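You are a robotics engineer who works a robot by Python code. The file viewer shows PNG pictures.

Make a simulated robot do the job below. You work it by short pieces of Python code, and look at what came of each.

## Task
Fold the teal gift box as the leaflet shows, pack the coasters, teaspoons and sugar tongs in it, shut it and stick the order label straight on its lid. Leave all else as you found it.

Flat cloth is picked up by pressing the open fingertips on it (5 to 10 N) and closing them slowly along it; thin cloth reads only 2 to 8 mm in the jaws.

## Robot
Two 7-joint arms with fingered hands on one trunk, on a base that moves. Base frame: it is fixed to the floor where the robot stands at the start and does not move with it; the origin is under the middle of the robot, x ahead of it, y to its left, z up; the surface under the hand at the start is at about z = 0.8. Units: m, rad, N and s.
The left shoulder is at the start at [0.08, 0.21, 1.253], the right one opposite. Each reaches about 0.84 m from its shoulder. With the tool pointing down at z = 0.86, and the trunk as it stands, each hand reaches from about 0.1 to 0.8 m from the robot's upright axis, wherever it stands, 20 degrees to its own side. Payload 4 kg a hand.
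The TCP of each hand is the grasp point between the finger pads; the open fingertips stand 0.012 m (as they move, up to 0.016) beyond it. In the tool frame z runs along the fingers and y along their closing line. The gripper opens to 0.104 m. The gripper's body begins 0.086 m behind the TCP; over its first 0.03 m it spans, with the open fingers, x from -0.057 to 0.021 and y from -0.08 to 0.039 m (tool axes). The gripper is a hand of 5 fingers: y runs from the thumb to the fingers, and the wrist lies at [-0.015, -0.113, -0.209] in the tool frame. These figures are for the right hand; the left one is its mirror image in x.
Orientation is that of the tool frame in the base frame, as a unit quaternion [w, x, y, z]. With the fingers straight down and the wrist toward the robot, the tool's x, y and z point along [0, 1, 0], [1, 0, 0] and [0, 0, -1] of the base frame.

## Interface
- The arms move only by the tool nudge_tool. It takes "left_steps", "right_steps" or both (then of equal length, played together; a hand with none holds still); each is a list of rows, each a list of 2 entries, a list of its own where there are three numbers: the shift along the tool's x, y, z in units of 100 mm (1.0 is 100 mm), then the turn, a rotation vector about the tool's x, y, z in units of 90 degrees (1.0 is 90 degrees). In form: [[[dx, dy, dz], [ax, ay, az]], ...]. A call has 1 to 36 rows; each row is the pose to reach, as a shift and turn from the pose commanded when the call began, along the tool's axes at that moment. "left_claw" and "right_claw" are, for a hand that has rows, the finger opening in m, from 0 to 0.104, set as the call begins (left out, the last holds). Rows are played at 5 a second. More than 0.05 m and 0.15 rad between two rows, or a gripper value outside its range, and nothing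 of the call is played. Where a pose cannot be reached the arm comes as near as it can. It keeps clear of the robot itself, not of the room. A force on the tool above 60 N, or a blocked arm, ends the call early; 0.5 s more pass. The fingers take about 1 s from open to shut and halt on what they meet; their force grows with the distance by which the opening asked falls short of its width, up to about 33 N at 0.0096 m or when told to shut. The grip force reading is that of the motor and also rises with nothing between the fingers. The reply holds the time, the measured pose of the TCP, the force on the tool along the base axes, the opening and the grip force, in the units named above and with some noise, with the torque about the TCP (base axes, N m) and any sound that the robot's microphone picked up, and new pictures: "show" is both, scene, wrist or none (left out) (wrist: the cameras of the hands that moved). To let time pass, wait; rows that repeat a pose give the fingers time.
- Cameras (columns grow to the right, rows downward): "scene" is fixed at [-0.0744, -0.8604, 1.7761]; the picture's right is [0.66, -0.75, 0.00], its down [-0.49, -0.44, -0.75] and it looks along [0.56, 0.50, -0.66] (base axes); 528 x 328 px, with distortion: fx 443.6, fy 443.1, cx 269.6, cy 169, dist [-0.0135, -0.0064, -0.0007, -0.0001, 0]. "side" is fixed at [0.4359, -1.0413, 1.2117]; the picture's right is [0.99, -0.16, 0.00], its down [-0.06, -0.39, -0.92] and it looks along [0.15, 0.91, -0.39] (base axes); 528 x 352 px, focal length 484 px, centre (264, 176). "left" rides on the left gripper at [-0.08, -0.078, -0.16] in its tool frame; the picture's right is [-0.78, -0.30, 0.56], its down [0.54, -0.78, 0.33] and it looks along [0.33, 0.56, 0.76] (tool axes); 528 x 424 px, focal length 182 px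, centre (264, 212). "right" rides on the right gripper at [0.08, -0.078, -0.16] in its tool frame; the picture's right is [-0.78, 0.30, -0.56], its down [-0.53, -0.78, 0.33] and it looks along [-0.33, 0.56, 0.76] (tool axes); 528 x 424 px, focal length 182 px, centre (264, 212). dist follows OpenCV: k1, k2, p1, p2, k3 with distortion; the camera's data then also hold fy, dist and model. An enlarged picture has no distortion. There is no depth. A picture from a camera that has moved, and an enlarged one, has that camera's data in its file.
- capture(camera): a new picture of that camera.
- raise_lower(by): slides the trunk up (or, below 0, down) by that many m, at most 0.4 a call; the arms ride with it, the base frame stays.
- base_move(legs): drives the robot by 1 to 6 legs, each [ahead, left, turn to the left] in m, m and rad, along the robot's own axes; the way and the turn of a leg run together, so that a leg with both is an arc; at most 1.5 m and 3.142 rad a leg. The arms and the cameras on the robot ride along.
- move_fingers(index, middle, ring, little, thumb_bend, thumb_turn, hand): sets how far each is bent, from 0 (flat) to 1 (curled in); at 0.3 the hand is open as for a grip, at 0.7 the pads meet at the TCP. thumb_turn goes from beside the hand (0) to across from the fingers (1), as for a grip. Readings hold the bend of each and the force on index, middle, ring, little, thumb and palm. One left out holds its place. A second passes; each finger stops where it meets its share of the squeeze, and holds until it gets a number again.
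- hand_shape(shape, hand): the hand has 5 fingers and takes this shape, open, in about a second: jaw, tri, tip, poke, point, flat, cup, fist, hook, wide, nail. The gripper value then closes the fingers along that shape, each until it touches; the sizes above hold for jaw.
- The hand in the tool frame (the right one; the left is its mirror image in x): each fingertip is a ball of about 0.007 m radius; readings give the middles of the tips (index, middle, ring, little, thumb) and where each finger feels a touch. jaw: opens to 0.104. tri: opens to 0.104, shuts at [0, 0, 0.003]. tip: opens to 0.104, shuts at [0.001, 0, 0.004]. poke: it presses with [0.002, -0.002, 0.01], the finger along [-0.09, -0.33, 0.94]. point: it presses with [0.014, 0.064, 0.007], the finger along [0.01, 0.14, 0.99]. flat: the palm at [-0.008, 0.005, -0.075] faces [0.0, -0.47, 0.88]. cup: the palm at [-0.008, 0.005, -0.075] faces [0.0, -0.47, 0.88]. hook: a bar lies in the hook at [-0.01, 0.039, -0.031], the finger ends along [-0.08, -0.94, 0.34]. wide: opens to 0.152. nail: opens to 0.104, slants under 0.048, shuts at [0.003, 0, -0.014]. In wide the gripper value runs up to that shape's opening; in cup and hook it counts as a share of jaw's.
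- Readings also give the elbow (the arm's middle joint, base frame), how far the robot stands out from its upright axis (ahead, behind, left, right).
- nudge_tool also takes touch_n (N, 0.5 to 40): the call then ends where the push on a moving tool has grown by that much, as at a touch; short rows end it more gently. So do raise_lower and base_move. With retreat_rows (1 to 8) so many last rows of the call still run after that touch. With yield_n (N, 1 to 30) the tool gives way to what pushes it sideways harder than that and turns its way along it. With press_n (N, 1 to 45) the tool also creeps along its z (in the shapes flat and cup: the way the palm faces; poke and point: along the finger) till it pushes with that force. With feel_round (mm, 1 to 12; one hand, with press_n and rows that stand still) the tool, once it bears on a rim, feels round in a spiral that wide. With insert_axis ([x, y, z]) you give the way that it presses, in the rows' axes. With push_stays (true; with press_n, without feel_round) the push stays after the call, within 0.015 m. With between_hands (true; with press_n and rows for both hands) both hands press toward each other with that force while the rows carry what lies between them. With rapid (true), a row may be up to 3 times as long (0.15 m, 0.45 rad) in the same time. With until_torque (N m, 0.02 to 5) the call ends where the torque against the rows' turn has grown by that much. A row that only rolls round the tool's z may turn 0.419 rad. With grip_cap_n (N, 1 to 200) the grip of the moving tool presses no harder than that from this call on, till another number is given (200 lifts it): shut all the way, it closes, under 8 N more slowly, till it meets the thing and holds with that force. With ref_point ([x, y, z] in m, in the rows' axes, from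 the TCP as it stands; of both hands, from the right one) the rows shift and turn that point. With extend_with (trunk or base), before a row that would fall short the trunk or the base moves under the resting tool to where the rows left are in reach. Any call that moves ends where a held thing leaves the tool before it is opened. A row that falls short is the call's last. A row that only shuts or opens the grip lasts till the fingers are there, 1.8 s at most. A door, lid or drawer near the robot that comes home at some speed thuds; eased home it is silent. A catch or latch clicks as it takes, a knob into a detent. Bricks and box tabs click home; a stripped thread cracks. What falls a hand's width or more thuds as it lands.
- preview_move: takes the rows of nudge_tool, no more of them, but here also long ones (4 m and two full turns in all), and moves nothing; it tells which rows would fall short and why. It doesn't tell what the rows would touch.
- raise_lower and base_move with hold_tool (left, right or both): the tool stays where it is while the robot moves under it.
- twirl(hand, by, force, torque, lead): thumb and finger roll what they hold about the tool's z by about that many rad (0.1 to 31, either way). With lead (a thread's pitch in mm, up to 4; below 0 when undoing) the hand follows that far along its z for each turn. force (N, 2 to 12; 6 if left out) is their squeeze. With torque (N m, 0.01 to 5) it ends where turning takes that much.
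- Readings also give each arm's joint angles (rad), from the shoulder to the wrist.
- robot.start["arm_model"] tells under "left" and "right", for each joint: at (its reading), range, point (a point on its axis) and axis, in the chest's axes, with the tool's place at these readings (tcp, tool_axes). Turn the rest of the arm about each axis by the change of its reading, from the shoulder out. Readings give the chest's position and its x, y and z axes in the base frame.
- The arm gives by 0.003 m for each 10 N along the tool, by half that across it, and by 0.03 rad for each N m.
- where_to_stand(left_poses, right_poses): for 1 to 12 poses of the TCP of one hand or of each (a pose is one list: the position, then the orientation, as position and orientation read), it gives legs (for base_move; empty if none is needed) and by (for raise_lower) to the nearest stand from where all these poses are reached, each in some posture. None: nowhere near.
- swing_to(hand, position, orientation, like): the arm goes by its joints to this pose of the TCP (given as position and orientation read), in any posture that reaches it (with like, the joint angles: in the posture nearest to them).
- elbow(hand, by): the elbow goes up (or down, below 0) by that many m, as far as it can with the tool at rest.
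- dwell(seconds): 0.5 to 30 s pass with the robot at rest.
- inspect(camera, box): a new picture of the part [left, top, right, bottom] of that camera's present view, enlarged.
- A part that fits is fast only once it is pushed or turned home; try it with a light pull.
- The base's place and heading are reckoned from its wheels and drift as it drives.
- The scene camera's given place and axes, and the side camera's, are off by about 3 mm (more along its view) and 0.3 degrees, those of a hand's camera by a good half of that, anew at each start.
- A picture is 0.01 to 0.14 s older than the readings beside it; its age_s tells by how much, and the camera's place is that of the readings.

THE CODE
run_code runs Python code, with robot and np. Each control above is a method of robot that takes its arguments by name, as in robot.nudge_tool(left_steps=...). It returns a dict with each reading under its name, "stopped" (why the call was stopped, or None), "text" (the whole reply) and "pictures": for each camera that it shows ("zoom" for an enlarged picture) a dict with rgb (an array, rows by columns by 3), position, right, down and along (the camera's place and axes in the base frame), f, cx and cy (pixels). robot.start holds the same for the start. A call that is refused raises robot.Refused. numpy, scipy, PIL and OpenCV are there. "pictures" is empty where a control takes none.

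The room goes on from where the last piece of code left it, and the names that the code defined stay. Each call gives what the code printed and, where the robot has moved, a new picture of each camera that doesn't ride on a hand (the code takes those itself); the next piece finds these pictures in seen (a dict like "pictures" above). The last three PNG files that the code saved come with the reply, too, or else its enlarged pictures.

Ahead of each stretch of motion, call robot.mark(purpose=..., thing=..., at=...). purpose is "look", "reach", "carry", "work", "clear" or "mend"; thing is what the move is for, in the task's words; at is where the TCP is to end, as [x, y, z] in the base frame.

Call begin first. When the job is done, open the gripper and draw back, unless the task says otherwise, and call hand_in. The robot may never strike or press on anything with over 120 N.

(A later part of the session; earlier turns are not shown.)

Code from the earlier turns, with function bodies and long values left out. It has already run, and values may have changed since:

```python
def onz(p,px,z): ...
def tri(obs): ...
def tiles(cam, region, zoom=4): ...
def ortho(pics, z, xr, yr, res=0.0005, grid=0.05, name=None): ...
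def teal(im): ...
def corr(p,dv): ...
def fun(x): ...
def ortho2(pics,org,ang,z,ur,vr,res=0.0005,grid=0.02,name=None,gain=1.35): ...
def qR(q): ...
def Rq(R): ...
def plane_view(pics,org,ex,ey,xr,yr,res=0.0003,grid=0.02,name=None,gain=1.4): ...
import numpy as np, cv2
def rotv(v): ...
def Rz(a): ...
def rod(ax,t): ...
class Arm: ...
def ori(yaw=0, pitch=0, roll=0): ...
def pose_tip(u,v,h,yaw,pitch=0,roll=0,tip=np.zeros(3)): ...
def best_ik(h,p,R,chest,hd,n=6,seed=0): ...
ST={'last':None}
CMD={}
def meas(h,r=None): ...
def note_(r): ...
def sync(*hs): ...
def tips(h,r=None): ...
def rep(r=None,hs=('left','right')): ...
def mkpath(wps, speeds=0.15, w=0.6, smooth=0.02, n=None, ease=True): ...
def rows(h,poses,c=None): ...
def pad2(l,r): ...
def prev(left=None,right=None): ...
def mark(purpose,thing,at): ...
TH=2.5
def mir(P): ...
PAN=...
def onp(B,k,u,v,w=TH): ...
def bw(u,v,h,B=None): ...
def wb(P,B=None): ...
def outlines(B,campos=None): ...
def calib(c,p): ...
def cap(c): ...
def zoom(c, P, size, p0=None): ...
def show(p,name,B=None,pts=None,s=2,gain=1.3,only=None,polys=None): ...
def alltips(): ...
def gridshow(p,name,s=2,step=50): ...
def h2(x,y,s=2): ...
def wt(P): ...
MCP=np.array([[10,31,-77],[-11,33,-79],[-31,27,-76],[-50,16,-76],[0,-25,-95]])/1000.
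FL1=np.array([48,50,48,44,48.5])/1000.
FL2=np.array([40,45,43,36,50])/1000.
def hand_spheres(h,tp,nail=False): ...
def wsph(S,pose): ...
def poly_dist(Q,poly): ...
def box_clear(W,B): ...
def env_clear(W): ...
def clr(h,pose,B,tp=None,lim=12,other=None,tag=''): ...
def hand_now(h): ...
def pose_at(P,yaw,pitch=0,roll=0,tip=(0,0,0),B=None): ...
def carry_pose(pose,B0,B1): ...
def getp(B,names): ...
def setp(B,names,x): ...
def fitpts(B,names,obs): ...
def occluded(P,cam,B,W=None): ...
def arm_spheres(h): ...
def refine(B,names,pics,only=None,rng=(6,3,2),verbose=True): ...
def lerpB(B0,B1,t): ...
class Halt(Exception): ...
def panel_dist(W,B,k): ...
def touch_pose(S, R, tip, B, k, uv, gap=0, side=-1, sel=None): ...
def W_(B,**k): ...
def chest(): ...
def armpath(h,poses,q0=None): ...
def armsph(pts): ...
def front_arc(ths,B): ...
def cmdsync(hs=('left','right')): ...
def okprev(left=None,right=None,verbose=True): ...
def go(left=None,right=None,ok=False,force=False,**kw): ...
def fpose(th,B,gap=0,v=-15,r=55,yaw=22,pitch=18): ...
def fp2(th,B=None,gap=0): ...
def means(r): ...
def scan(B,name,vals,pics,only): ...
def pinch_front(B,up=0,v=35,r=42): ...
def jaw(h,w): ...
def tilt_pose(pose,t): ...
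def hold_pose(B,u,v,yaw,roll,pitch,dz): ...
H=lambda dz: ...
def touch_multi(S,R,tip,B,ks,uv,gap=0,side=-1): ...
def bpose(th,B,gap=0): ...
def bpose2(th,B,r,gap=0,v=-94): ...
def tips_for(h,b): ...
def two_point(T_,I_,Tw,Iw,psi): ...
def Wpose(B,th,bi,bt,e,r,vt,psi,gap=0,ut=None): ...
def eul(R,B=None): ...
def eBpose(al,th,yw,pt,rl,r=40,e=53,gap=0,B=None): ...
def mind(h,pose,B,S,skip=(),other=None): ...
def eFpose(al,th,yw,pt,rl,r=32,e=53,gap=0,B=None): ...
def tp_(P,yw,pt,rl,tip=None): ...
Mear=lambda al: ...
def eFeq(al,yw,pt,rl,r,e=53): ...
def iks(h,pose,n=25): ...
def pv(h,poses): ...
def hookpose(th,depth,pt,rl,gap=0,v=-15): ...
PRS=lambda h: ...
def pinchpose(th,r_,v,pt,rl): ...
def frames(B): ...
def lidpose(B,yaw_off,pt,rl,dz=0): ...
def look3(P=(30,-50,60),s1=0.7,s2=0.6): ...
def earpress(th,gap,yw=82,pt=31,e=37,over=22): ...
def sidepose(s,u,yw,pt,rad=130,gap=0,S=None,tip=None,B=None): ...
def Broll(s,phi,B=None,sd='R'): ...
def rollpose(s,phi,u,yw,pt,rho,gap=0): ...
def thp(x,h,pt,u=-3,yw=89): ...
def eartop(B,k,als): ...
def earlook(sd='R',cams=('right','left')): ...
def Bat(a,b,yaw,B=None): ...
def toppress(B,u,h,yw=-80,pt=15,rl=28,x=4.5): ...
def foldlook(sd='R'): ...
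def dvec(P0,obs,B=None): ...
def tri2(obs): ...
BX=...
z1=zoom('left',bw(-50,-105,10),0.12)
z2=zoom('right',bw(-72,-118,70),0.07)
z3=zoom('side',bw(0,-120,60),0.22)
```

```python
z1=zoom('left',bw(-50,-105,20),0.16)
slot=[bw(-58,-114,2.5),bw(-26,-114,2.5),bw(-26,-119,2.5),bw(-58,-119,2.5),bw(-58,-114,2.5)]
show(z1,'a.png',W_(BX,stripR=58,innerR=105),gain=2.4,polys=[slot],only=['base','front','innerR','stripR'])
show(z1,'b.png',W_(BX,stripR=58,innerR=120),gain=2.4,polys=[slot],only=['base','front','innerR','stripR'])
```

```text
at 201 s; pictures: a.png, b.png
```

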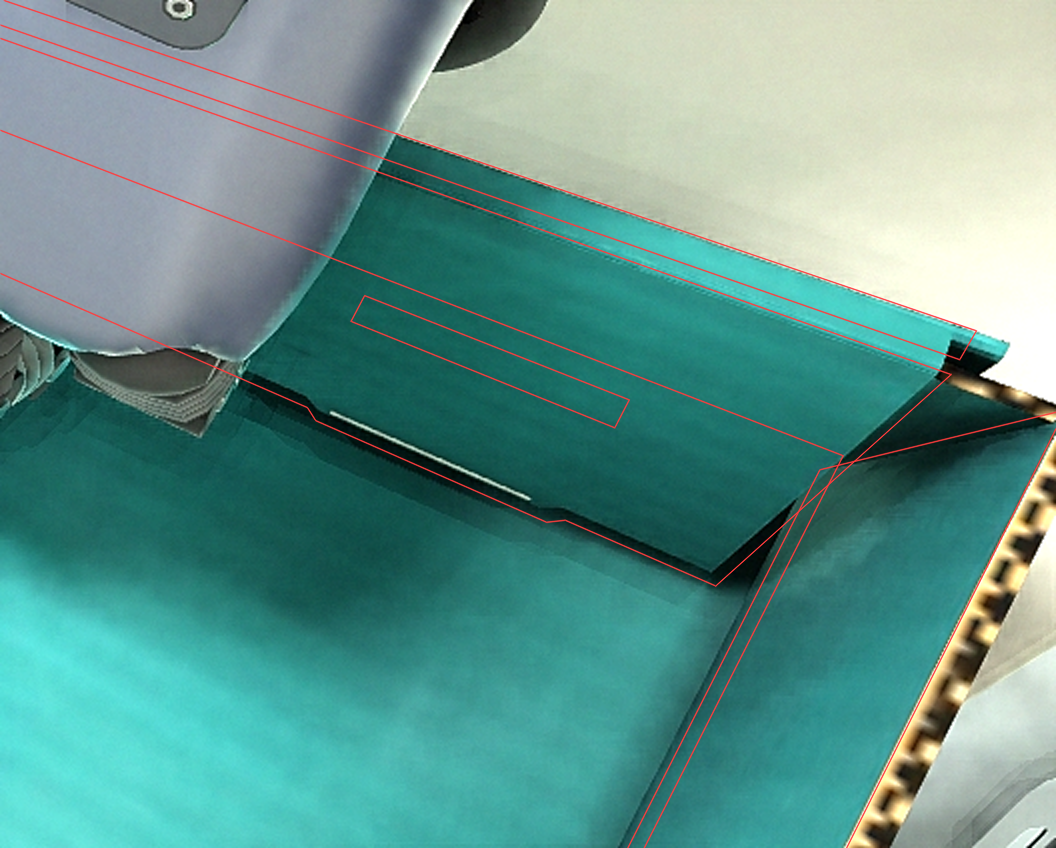

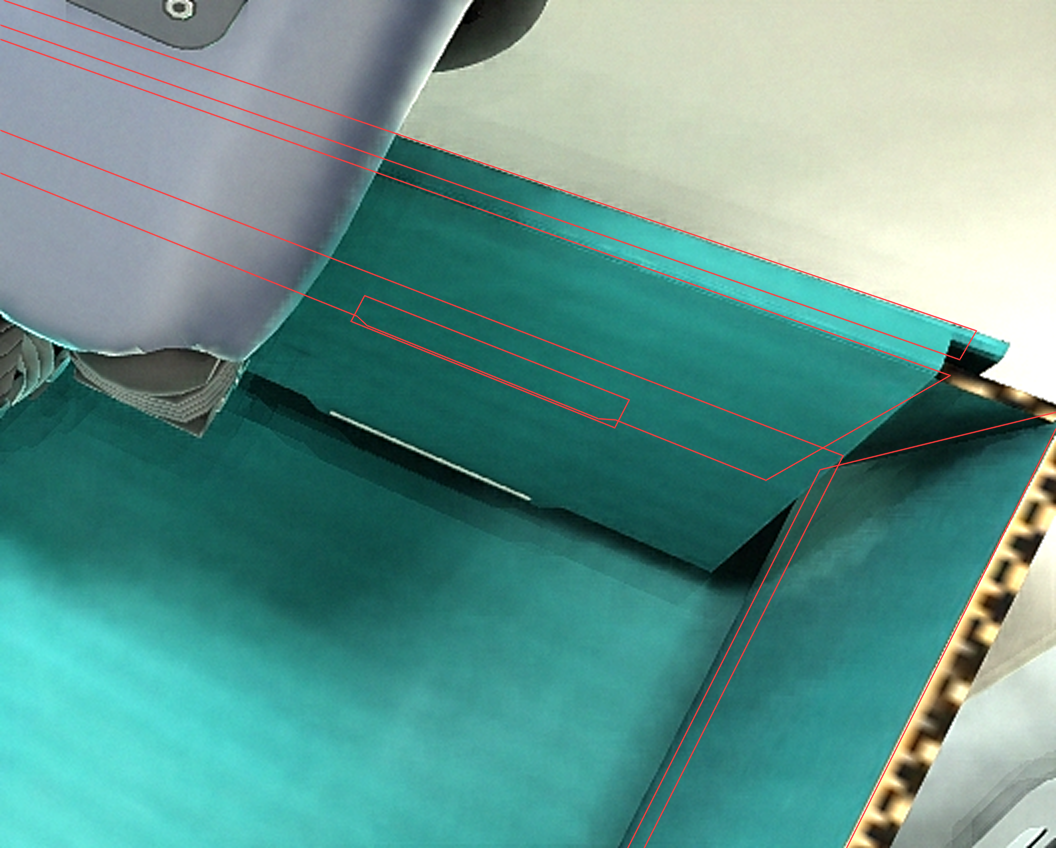

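```python
show(zoom('left',bw(-42,-98,7),0.06),'a.png',None,gain=3.2)
show(zoom('right',bw(42,270,0),0.16),'b.png',None,gain=1.2)
show(zoom('scene',bw(-42,265,0),0.2),'c.png',BX,gain=2.0,only=['innerL'])
```

```text
at 201 s; pictures: a.png, b.png, c.png
```

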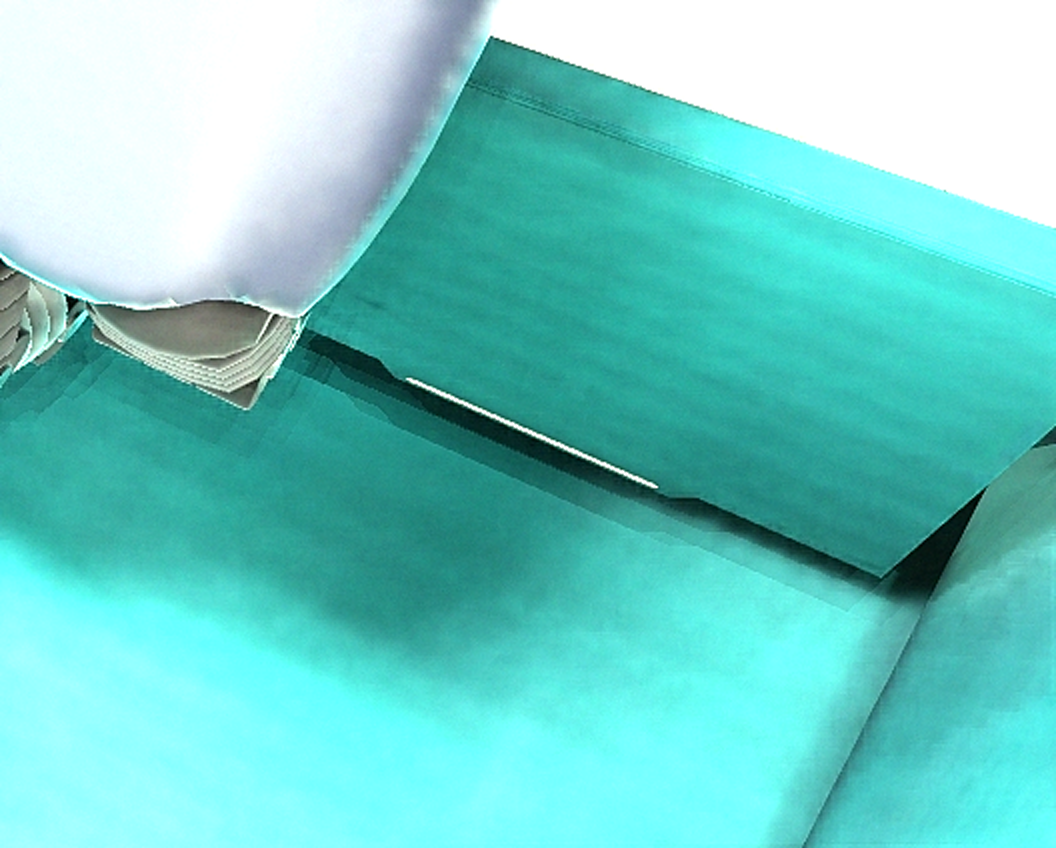

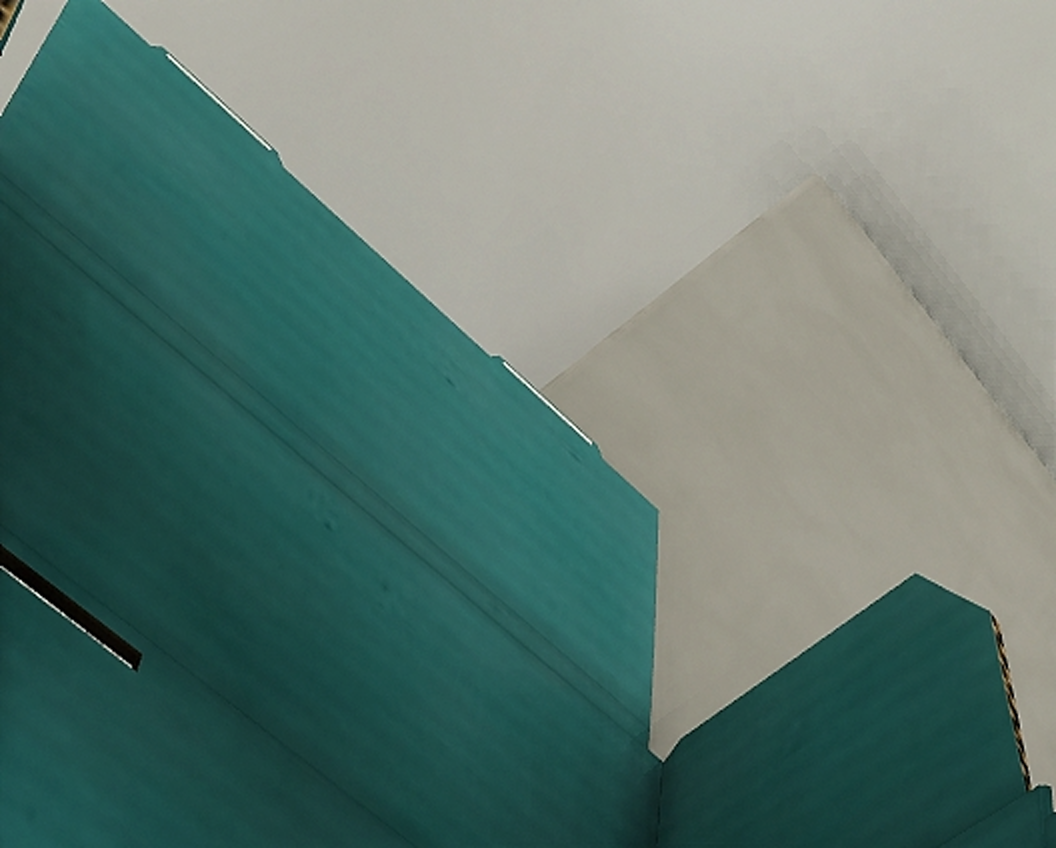

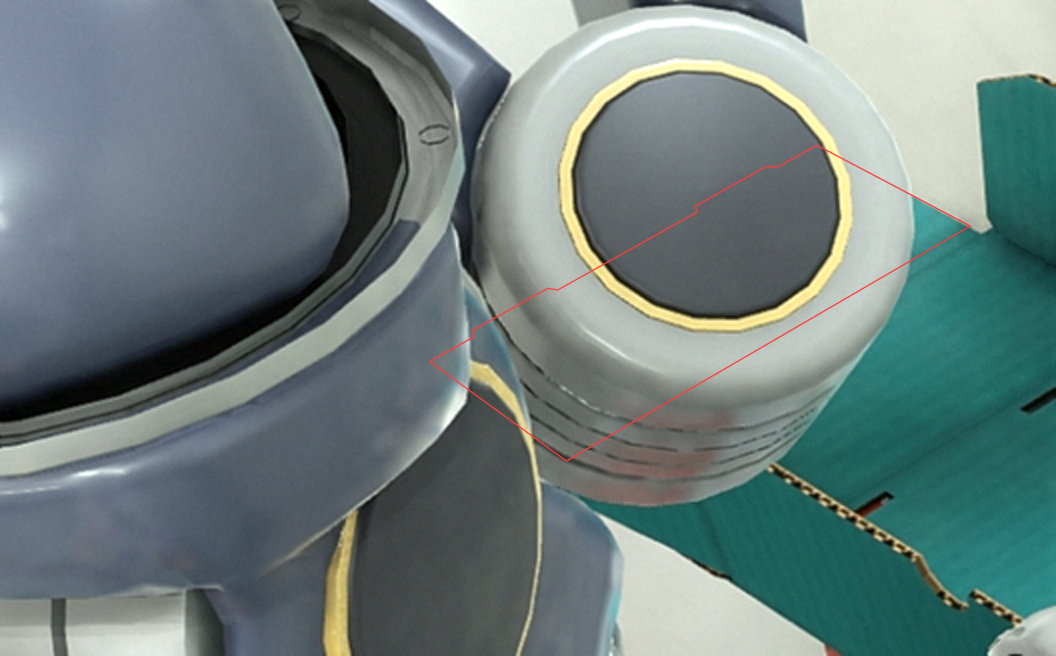

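```python
pL,RL=meas('left'); pR,RR=meas('right')
print(pL,RL)
def grid(p,R,x=0.0,sg=1):
    out=[]
    for y in np.arange(-0.06,0.061,0.02): out.append([p+R@np.array([sg*x,y,z]) for z in (-0.14,0.0)])
    for z in np.arange(-0.14,0.001,0.02): out.append([p+R@np.array([sg*x,y,z]) for y in (-0.06,0.06)])
    return out
z=zoom('side',pL+RL@np.array([0,0,-0.07]),0.25)
show(z,'a.png',None,gain=2.0,polys=grid(pL,RL,0.01,-1))
print(RL.T@(z['position']-pL))
z=zoom('right',pR+RR@np.array([0,0,-0.075]),0.14)
show(z,'b.png',None,gain=2.0,polys=grid(pR,RR,0.01,1))
z=zoom('right',pL+RL@np.array([0,0,-0.07]),0.25); show(z,'c.png',None,gain=1.5); print(RL.T@(z['position']-pL))
```

```text
[0.6725 0.1161 1.0598] [[ 0.52024489  0.84869048  0.09523505]
 [ 0.85396733 -0.51817413 -0.04727973]
 [ 0.00922248  0.10592466 -0.99433139]]
[-1.11006279  0.41538822 -0.1173732 ]
[-0.24021289 -0.06487043  0.06251901]
at 201 s; pictures: a.png, b.png, c.png
```

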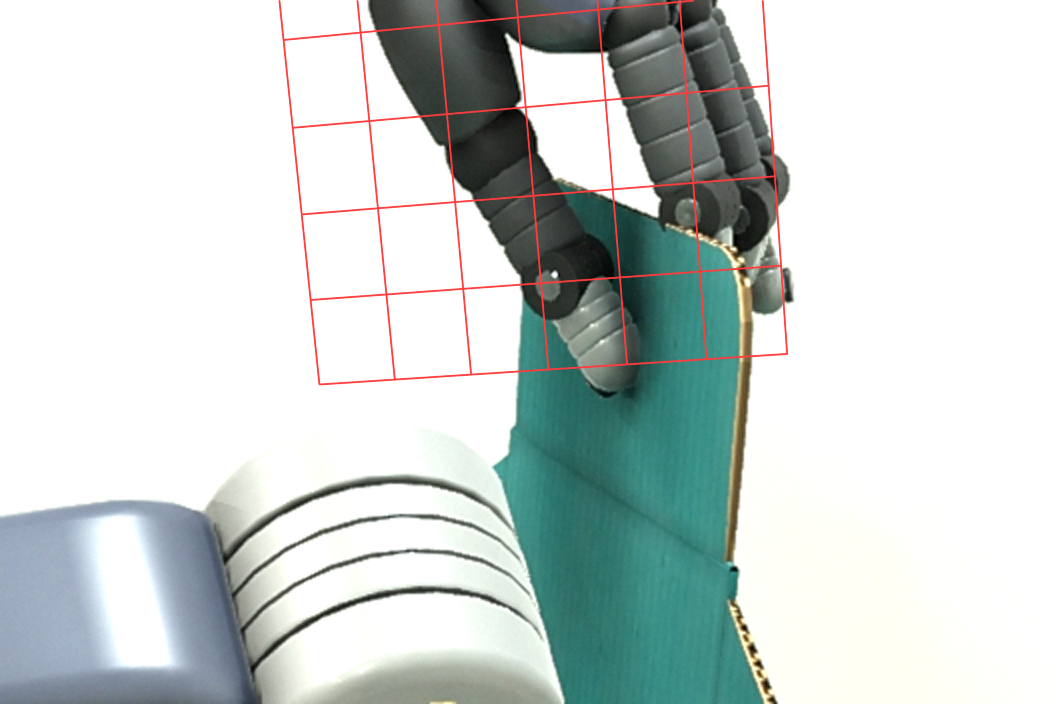

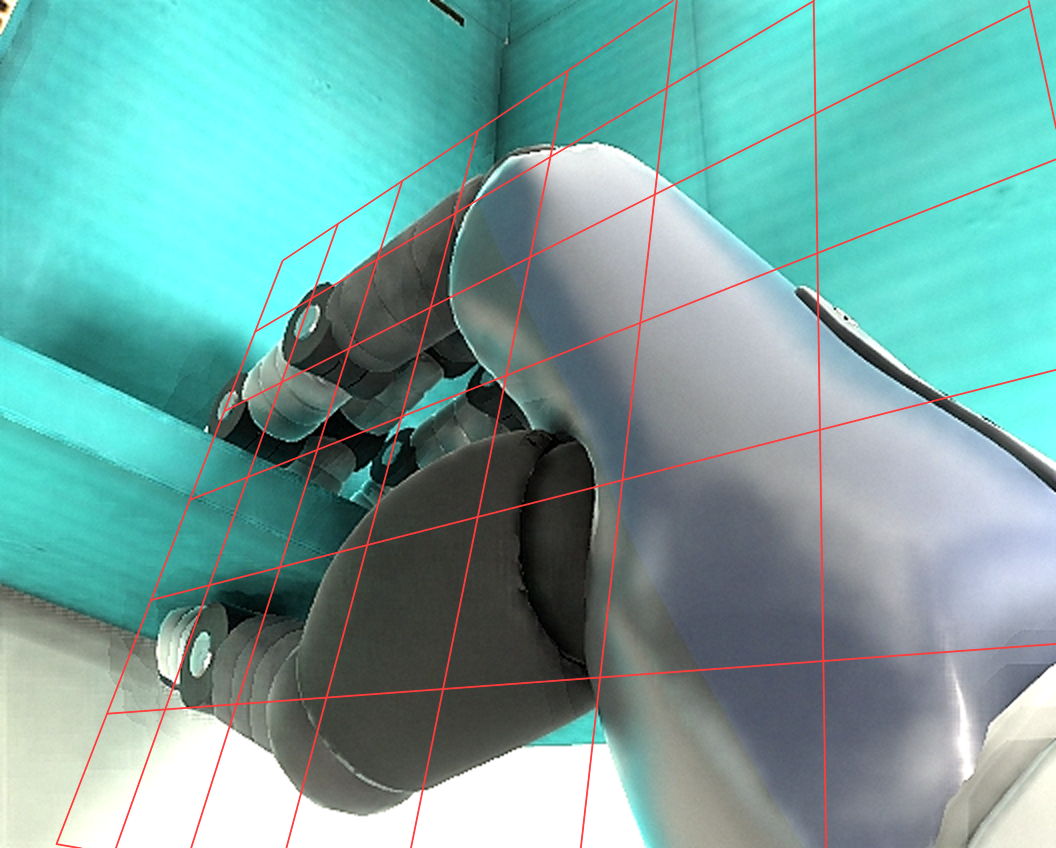

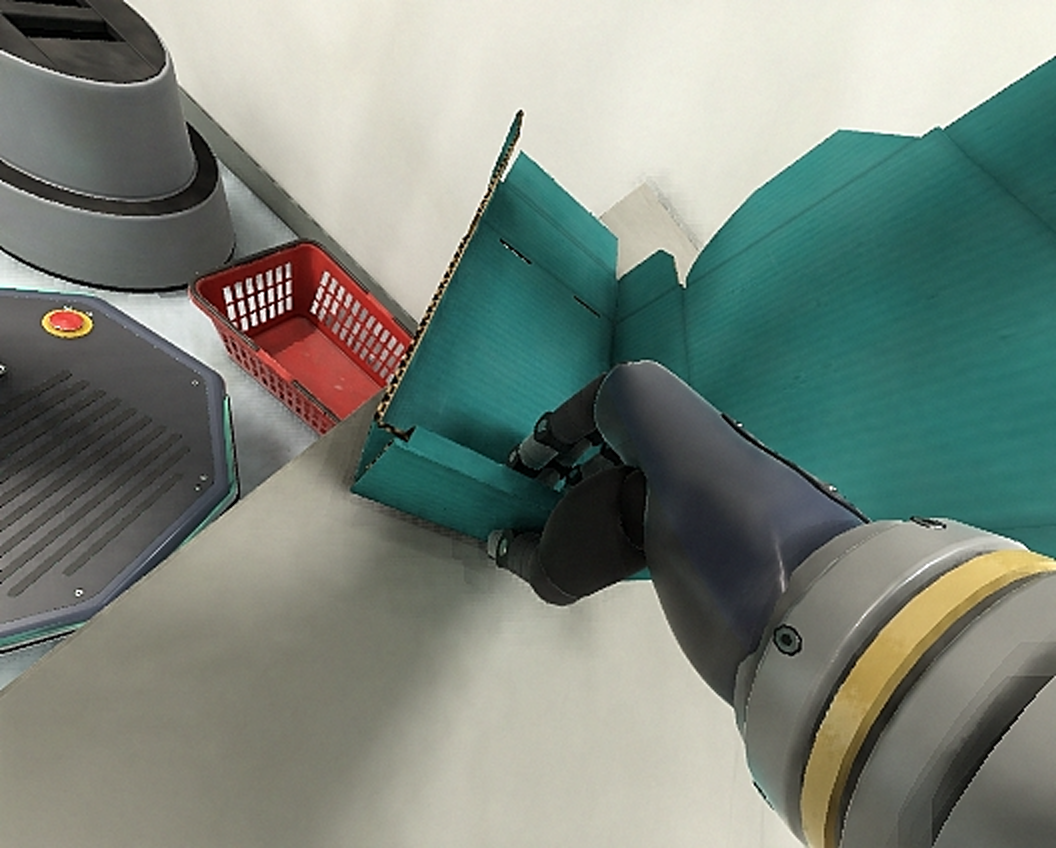

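```python
print({h:(np.round(CMD[h][0],4), np.round(eul(CMD[h][1]),1)) for h in CMD}, {h:(np.round(meas(h)[0],4), np.round(eul(meas(h)[1]),1)) for h in CMD})
WEB=np.array([0.018,0,-0.080])
def bax(B=None):
    B=B or BX; o=bw(0,0,0,B); return (bw(1000,0,0,B)-o, bw(0,1000,0,B)-o, np.array([0,0,1.]))
def webpose(P,rho,theta,sd='R',B=None,yaw=0):
    B=B or BX; U,V,H=bax(B); s=1 if sd=='R' else -1
    y=V*s; z=-H; x=np.cross(y,z); R0=np.stack([x,y,z],1)
    R=rotv(H*np.radians(yaw))@rotv(U*np.radians(theta*s))@rotv(-V*np.radians(rho))@R0
    w=WEB*np.array([s,1,1])
    return bw(*P,B)-R@w,R
for rho,th in ((40,15),(40,0)):
    p,R=webpose((-40,-120,76),rho,th)
    print(np.round(wb(p,BX)),np.round(eul(R),1), np.round(R[:,2],2))
    w=0.036 if th else 0.009
    T=np.array([[0.006,w/2+0.007,0.004],[-0.011,w/2+0.007,0.004],[-0.028,w/2+0.008,0],[-0.042,w/2+0.009,-0.013],[0,-w/2-0.0075,0.003]])
    print(np.round(wb(p+T@R.T,BX)).tolist())
    print(pv('right',[(p,R)]))
```

```text
{'left': (array([0.6724, 0.1158, 1.0569]), array([-33.2,   5.7,   0.6])), 'right': (array([0.5855, 0.0128, 0.8296]), array([82.8,  2. , -0.1]))} {'left': (array([0.6725, 0.1161, 1.0598]), array([-33.1,   6.1,   0.5])), 'right': (array([0.5841, 0.0128, 0.8306]), array([83. ,  2.2, -0. ]))}
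[  25. -107.   28.] [ 90.  15. -40.] [ 0.64  0.22 -0.74]
[[23.0, -81.0, 28.0], [36.0, -84.0, 38.0], [47.0, -87.0, 52.0], [49.0, -91.0, 71.0], [27.0, -131.0, 19.0]]
['every row is in reach']
[  25. -120.   26.] [ 90.  -0. -40.] [ 0.64  0.02 -0.77]
[[23.0, -108.0, 19.0], [36.0, -108.0, 30.0], [47.0, -107.0, 44.0], [49.0, -106.0, 63.0], [27.0, -132.0, 24.0]]
['every row is in reach']
at 201 s; pictures: scene, side
```

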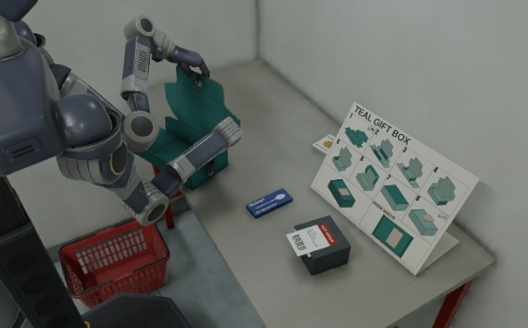

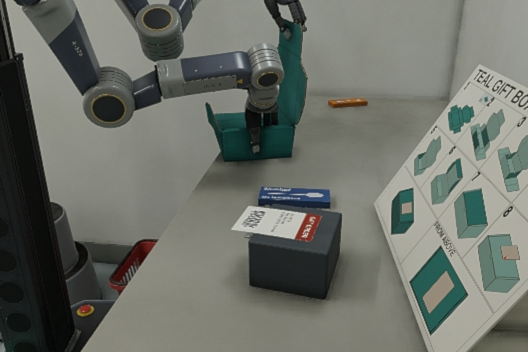

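```python
U,V,H=bax()
def rot_about(pose,c,axis,deg):
    Rr=rotv(np.array(axis)*np.radians(deg)); return (c+Rr@(pose[0]-c), Rr@pose[1])
cl=bw(79.3,0,1.25)
Lp=[rot_about(CMD['left'],cl,-V,a) for a in (1.2,2.4,3.4,4,4)]
print([np.round(wb(p[0],BX)).tolist() for p in Lp])
mark('mend','teal gift box',Lp[-1][0])
r=go(left=Lp,press_n=8,push_stays=True)
print(r['text'][:1500])
```

```text
[[79.0, -7.0, 257.0], [74.0, -7.0, 257.0], [69.0, -7.0, 257.0], [66.0, -7.0, 257.0], [66.0, -7.0, 257.0]]
left rows 5 err mm [0.9 0.6 1.1] deg [-0.3 -0.6  0.1]
t 202.3 stopped None
  left p [0.6554 0.1159 1.0577] F [1.9, 1.8, 8.5] w 0.0061 ff [12.4, 20.0, 0.0, 0.0, 30.6, 0.0] q [-0.81  0.94  1.14  2.02 -0.3  -1.76 -0.99]
  > left joints allow a turn about the tool's z of: [1.92, -3.84]
time: 202.3
left_position: [0.6554, 0.1159, 1.0577]
left_orientation: [0.062, 0.869, 0.487, 0.063]
left_ft_force: [1.9, 1.8, 8.5]
left_still pressing with: 8
left_moment: [-0.17, -0.18, -0.04]
left_grip_width: 0.0061
left_grip_force: 33.2
left_shape: wide
left_bend: [0.52, 0.62, 0.63, 0.46, 0.7, 1.0]
left_finger forces: [12.4, 20.0, 0.0, 0.0, 30.6, 0.0]
left_fingertips: [[-0.004, 0.03, 0.0053], [0.0143, 0.0174, 0.0048], [0.0278, 0.0182, -0.0013], [0.0422, 0.039, -0.0113], [-0.0009, 0.0146, -0.002]]
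left_touch: [[-0.0073, 0.0252, 0.0034], [0.0119, 0.0138, 0.0041], -, -, [0.0007, 0.0176, -0.0024]]
left_joint angles: [-0.806, 0.935, 1.14, 2.025, -0.302, -1.765, -0.991]
left_elbow: [0.366, 0.015, 1.0666]
right_position: [0.584, 0.0128, 0.8305]
right_orientation: [0.001, 0.047, 0.999, 0.019]
right_ft_force: [-3.8, 0.0, 4.1]
right_moment: [0.05, 0.01, 0.01]
right_grip_width: 0.0127
right_grip_force: 32.7
right_shape: wide
right_bend: [0.7, 0.7, 0.68, 0.7, 0.58, 1.0]
right_finger forces: [24.1, 0.5, 3.2, 0.7, 28.3, 0.0]
right_fingertips: [[0.0053, 0.0064, 0.0045], [-0.0114, 0.0102, 0.0005], [-0.0281, 0.0097, -0.0001], [-0.0424, 0.0088, -0.0129], [-0.0021, -0.0233, 0.0011]]
right_touch: [[0.0064, 0.0024, 0.0044], [-0.0109, 0.0037, 0.0017], [-0.0285, 0.007, 0.0015], [-0.0428, 0.0038, -0.0108], [-0.0024, -0.0203, 0.0029]]
right_joint angles: [-0.707, 0.539, 0.553, 1.201, 0.403, -1.576, -1.424]
right_elbow: [0.2924, -0.1087, 0.9893]
left joints allow a turn about the tool's z of: [1.92,
at 202 s; pictures: scene, side
```

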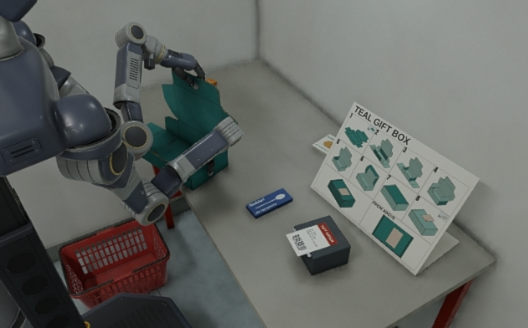

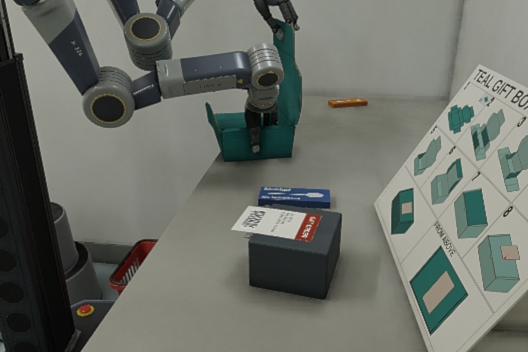

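```python
tgt=webpose((-40,-120,87),40,11)
print(np.round(wb(tgt[0],BX)))
path=mkpath([CMD['right'],tgt],0.06,w=0.5)
path=[CMD['right']]+list(path)
print(len(path))
ap=armpath('right',path)
try: print(np.round(ap[-1][0] if isinstance(ap[-1],tuple) else ap[-1],2))
except Exception as e: print(type(ap),e)
mark('mend','teal gift box',tgt[0])
r=go(right=path,right_claw=0.036)
print(np.round(wb(tips('right'),BX)).tolist())
B2=foldlook()
```

```text
[  25. -111.   38.]
15
[-0.83  0.19  0.6   1.44  0.84 -1.01 -1.99]
right rows 15 err mm [-0.9 -0.4  0.1] deg [0.  0.2 0.3]
t 206.8 stopped None
  right p [0.6155 0.01   0.8379] F [-0.9, 0.1, 0.0] w 0.0352 ff [0.4, 0.5, 0.0, 0.1, 0.5, 0.1] q [-0.81  0.18  0.57  1.45  0.84 -1.02 -1.98]
  > right joints allow a turn about the tool's z of: [0.873, -3.142]
[[22.0, -80.0, 38.0], [35.0, -88.0, 47.0], [45.0, -91.0, 60.0], [50.0, -94.0, 79.0], [26.0, -134.0, 32.0]]
refine {'x': 590.2, 'y': 119.2, 'yaw': 1.0, 'front': 85.2, 'back': 85.1, 'lid': 6.8} n 614 med 0.37
[[21.0, -79.0, 38.0], [34.0, -86.0, 47.0], [44.0, -90.0, 60.0], [49.0, -92.0, 79.0], [26.0, -132.0, 32.0]]
at 207 s; pictures: scene, side, a.png, b.png, c.png
```

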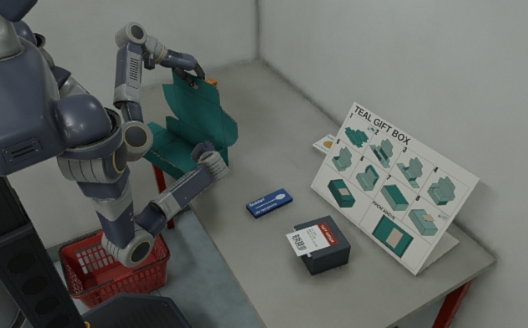

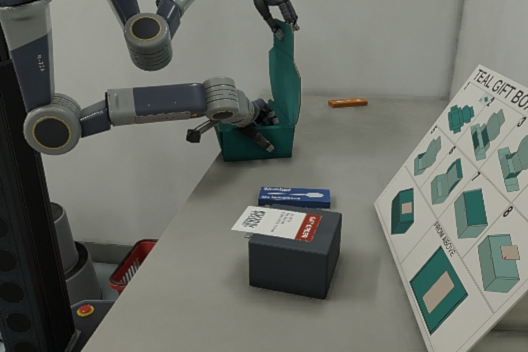

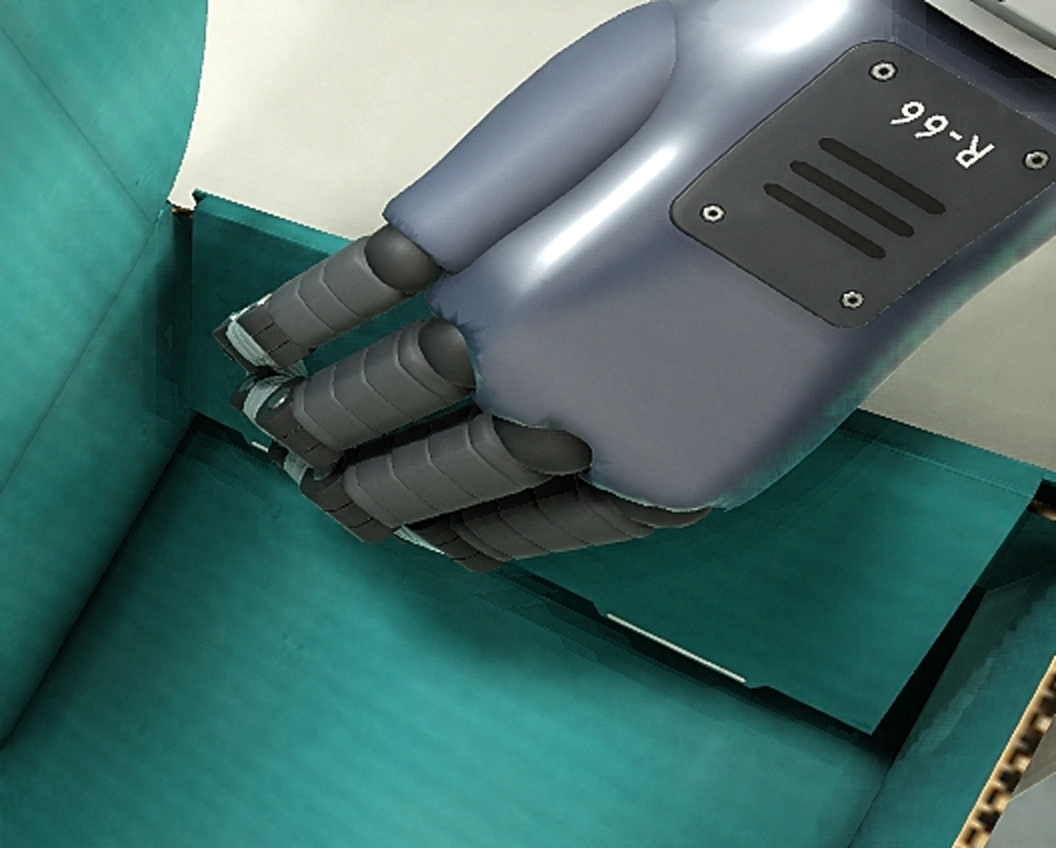

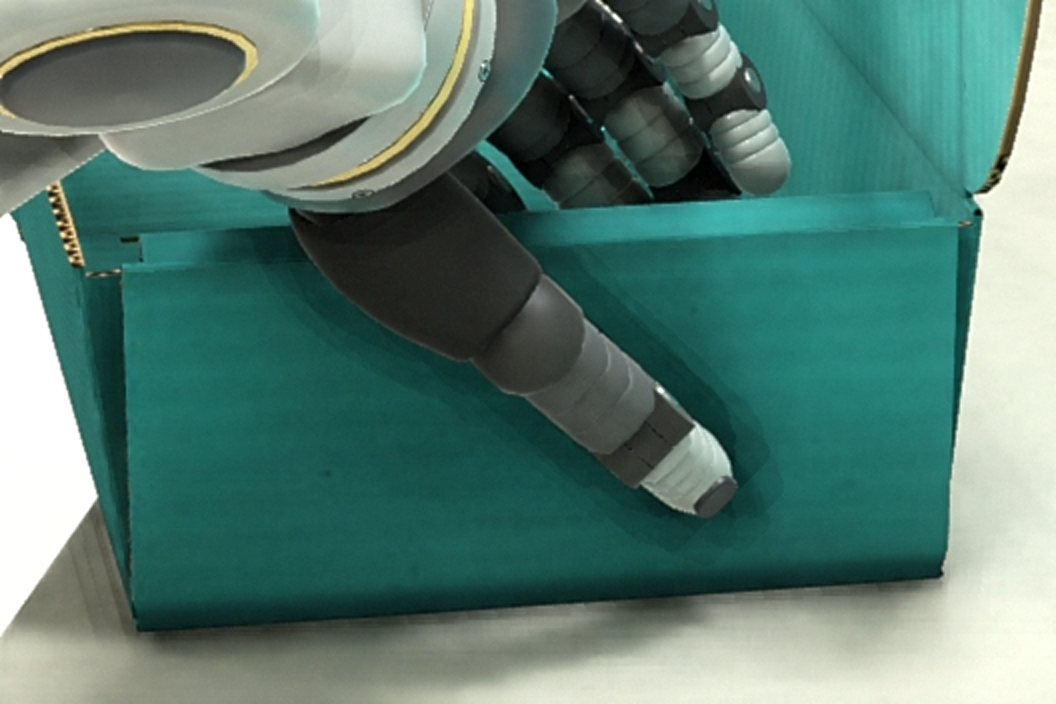

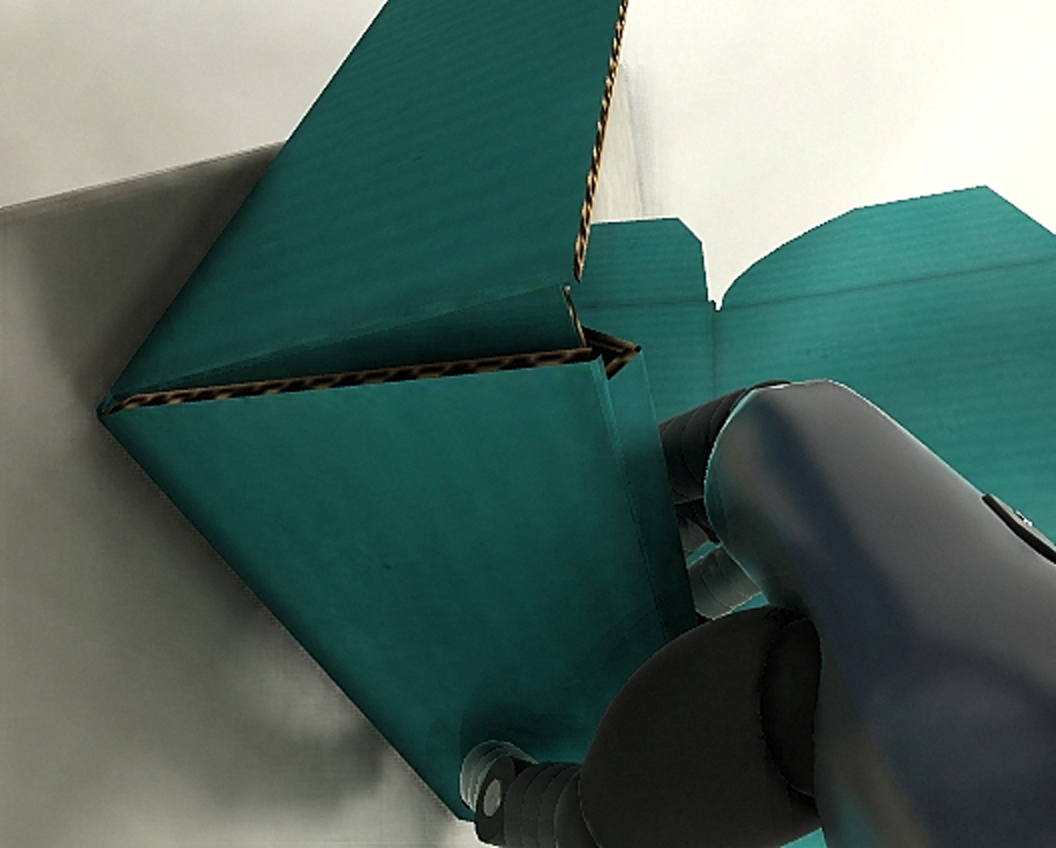

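```python
BX.update({k:B2[k] for k in ('org','yaw','front','back','lid')})
t1=webpose((-40,-120,74),40,11)
r=go(right=mkpath([CMD['right'],t1],0.02,n=4)+[t1])
def wl():
    r=ST['last']; p,R=meas('right')
    print('web',np.round(wb(p+R@WEB,BX),1),'tips',np.round(wb(tips('right'),BX)).tolist(),'M',r['right_moment'],'Fl',r['left_ft_force'], r['right_touch'])
    show(zoom('left',bw(0,-105,35),0.26),'a.png',None,gain=1.8); show(zoom('side',bw(0,-120,50),0.2),'b.png',None,gain=1.8); show(zoom('right',bw(-60,-118,72),0.09),'c.png',None,gain=2.0)
wl()
```

```text
right rows 5 err mm [-1.2 -0.3 -1.6] deg [-0.2  0.2 -0.1]
t 208.3 stopped None
  right p [0.6161 0.0088 0.8232] F [-0.7, 2.0, 0.5] w 0.0365 ff [1.2, 0.0, 0.0, 0.0, 0.0, 0.3] q [-0.82  0.16  0.56  1.42  0.86 -0.97 -2.  ]
  > right joints allow a turn about the tool's z of: [0.873, -3.316]
web [ -41.  -120.    72.7] tips [[22.0, -83.0, 22.0], [35.0, -86.0, 33.0], [44.0, -88.0, 46.0], [49.0, -91.0, 65.0], [26.0, -136.0, 17.0]] M [0.0, 0.03, -0.01] Fl [0.6, 1.7, 7.4] [[0.0066, 0.021, 0.0051], None, None, None, None]
at 209 s; pictures: scene, side, a.png, b.png, c.png
```

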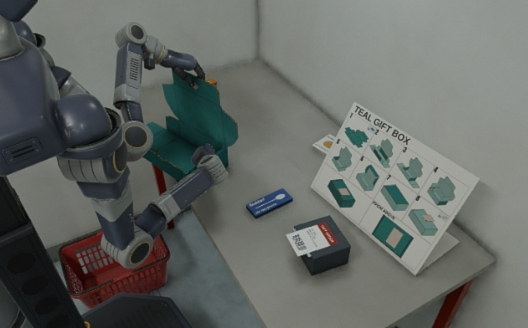

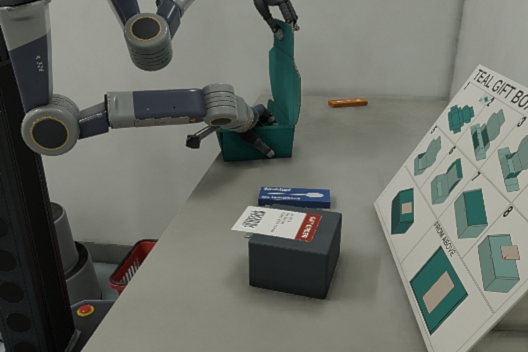

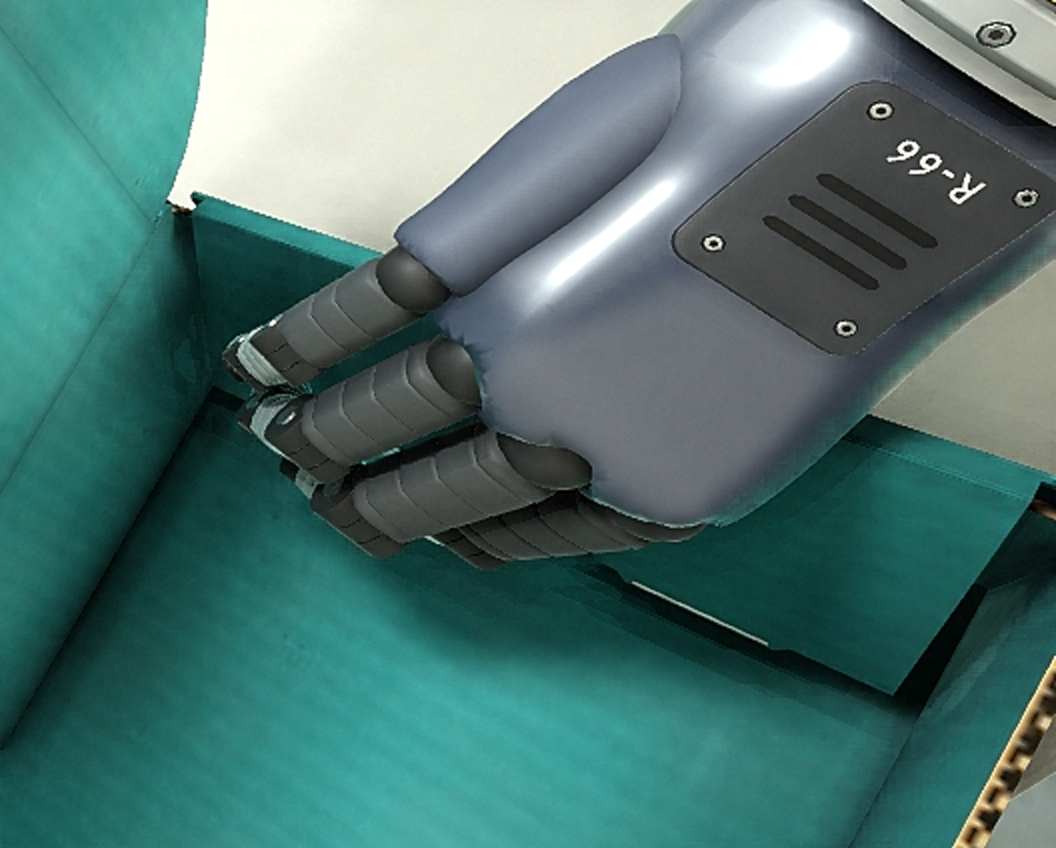

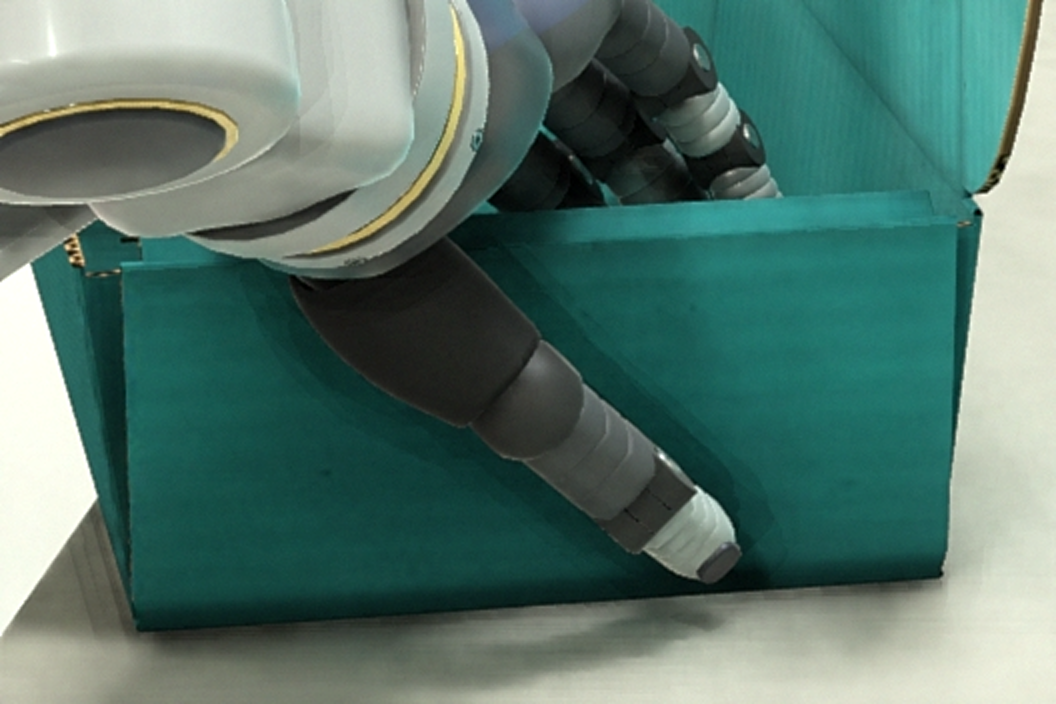

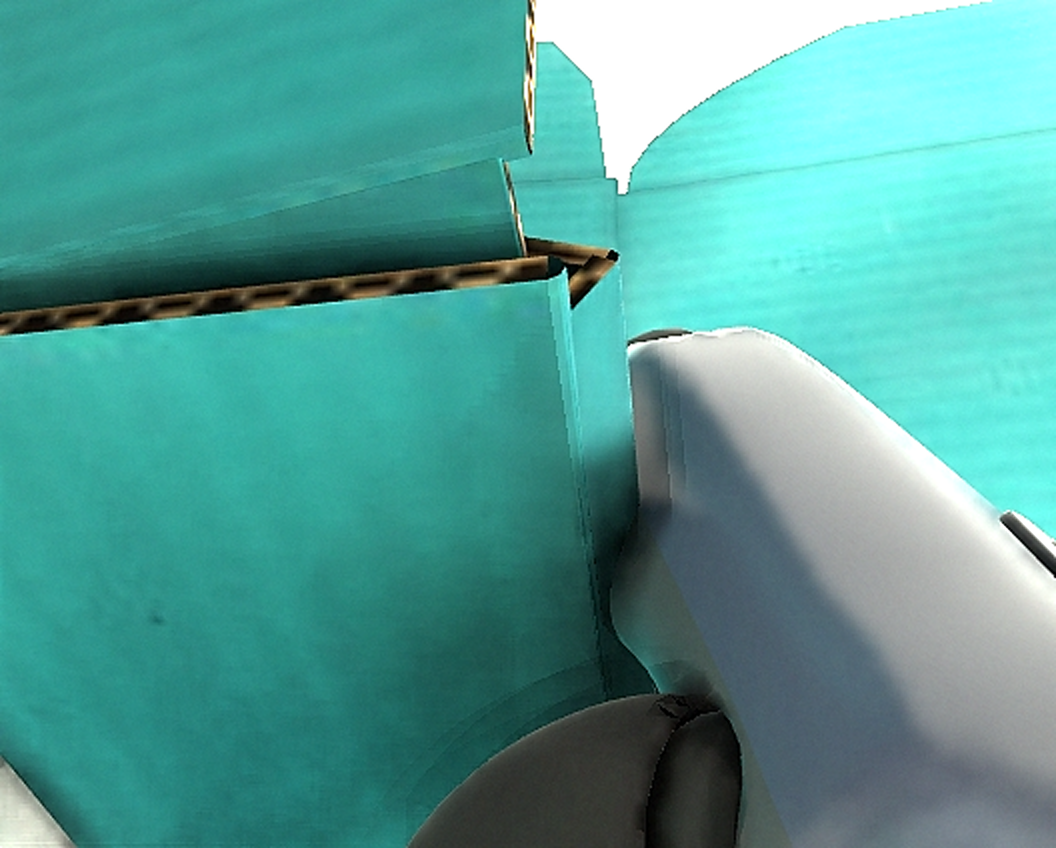

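```python
t2=webpose((-40,-120,60),48,10)
r=go(right=mkpath([CMD['right'],t2],0.02,n=7,ease=False),touch_n=7)
wl()
```

```text
right rows 7 err mm [-4.   1.8  6.9] deg [0.6 5.3 0.7]
t 209.6 stopped stopped in row 3 (right hand): the force on the tool changed by as much as was asked; the commanded pose now lies on the row's line, as far along as the tool got
  right p [0.6196 0.0085 0.827 ] F [1.0, 1.8, 3.1] w 0.0361 ff [1.0, 0.0, 0.0, 0.0, 0.0, 3.4] q [-0.83  0.14  0.56  1.42  0.89 -0.91 -2.04]
  > right joints allow a turn about the tool's z of: [0.698, -3.316]
  > stopped in row 3 (right hand): the force on the tool changed by as much as was asked; the commanded pose now lies on the row's line, as far along as the tool got
web [ -39.9 -119.5   73.3] tips [[26.0, -85.0, 25.0], [37.0, -87.0, 37.0], [47.0, -89.0, 51.0], [51.0, -91.0, 69.0], [29.0, -136.0, 21.0]] M [-0.07, 0.27, -0.05] Fl [1.5, 2.0, 7.7] [[0.0079, 0.0187, 0.005], None, None, None, None]
at 210 s; pictures: scene, side, a.png, b.png, c.png
```

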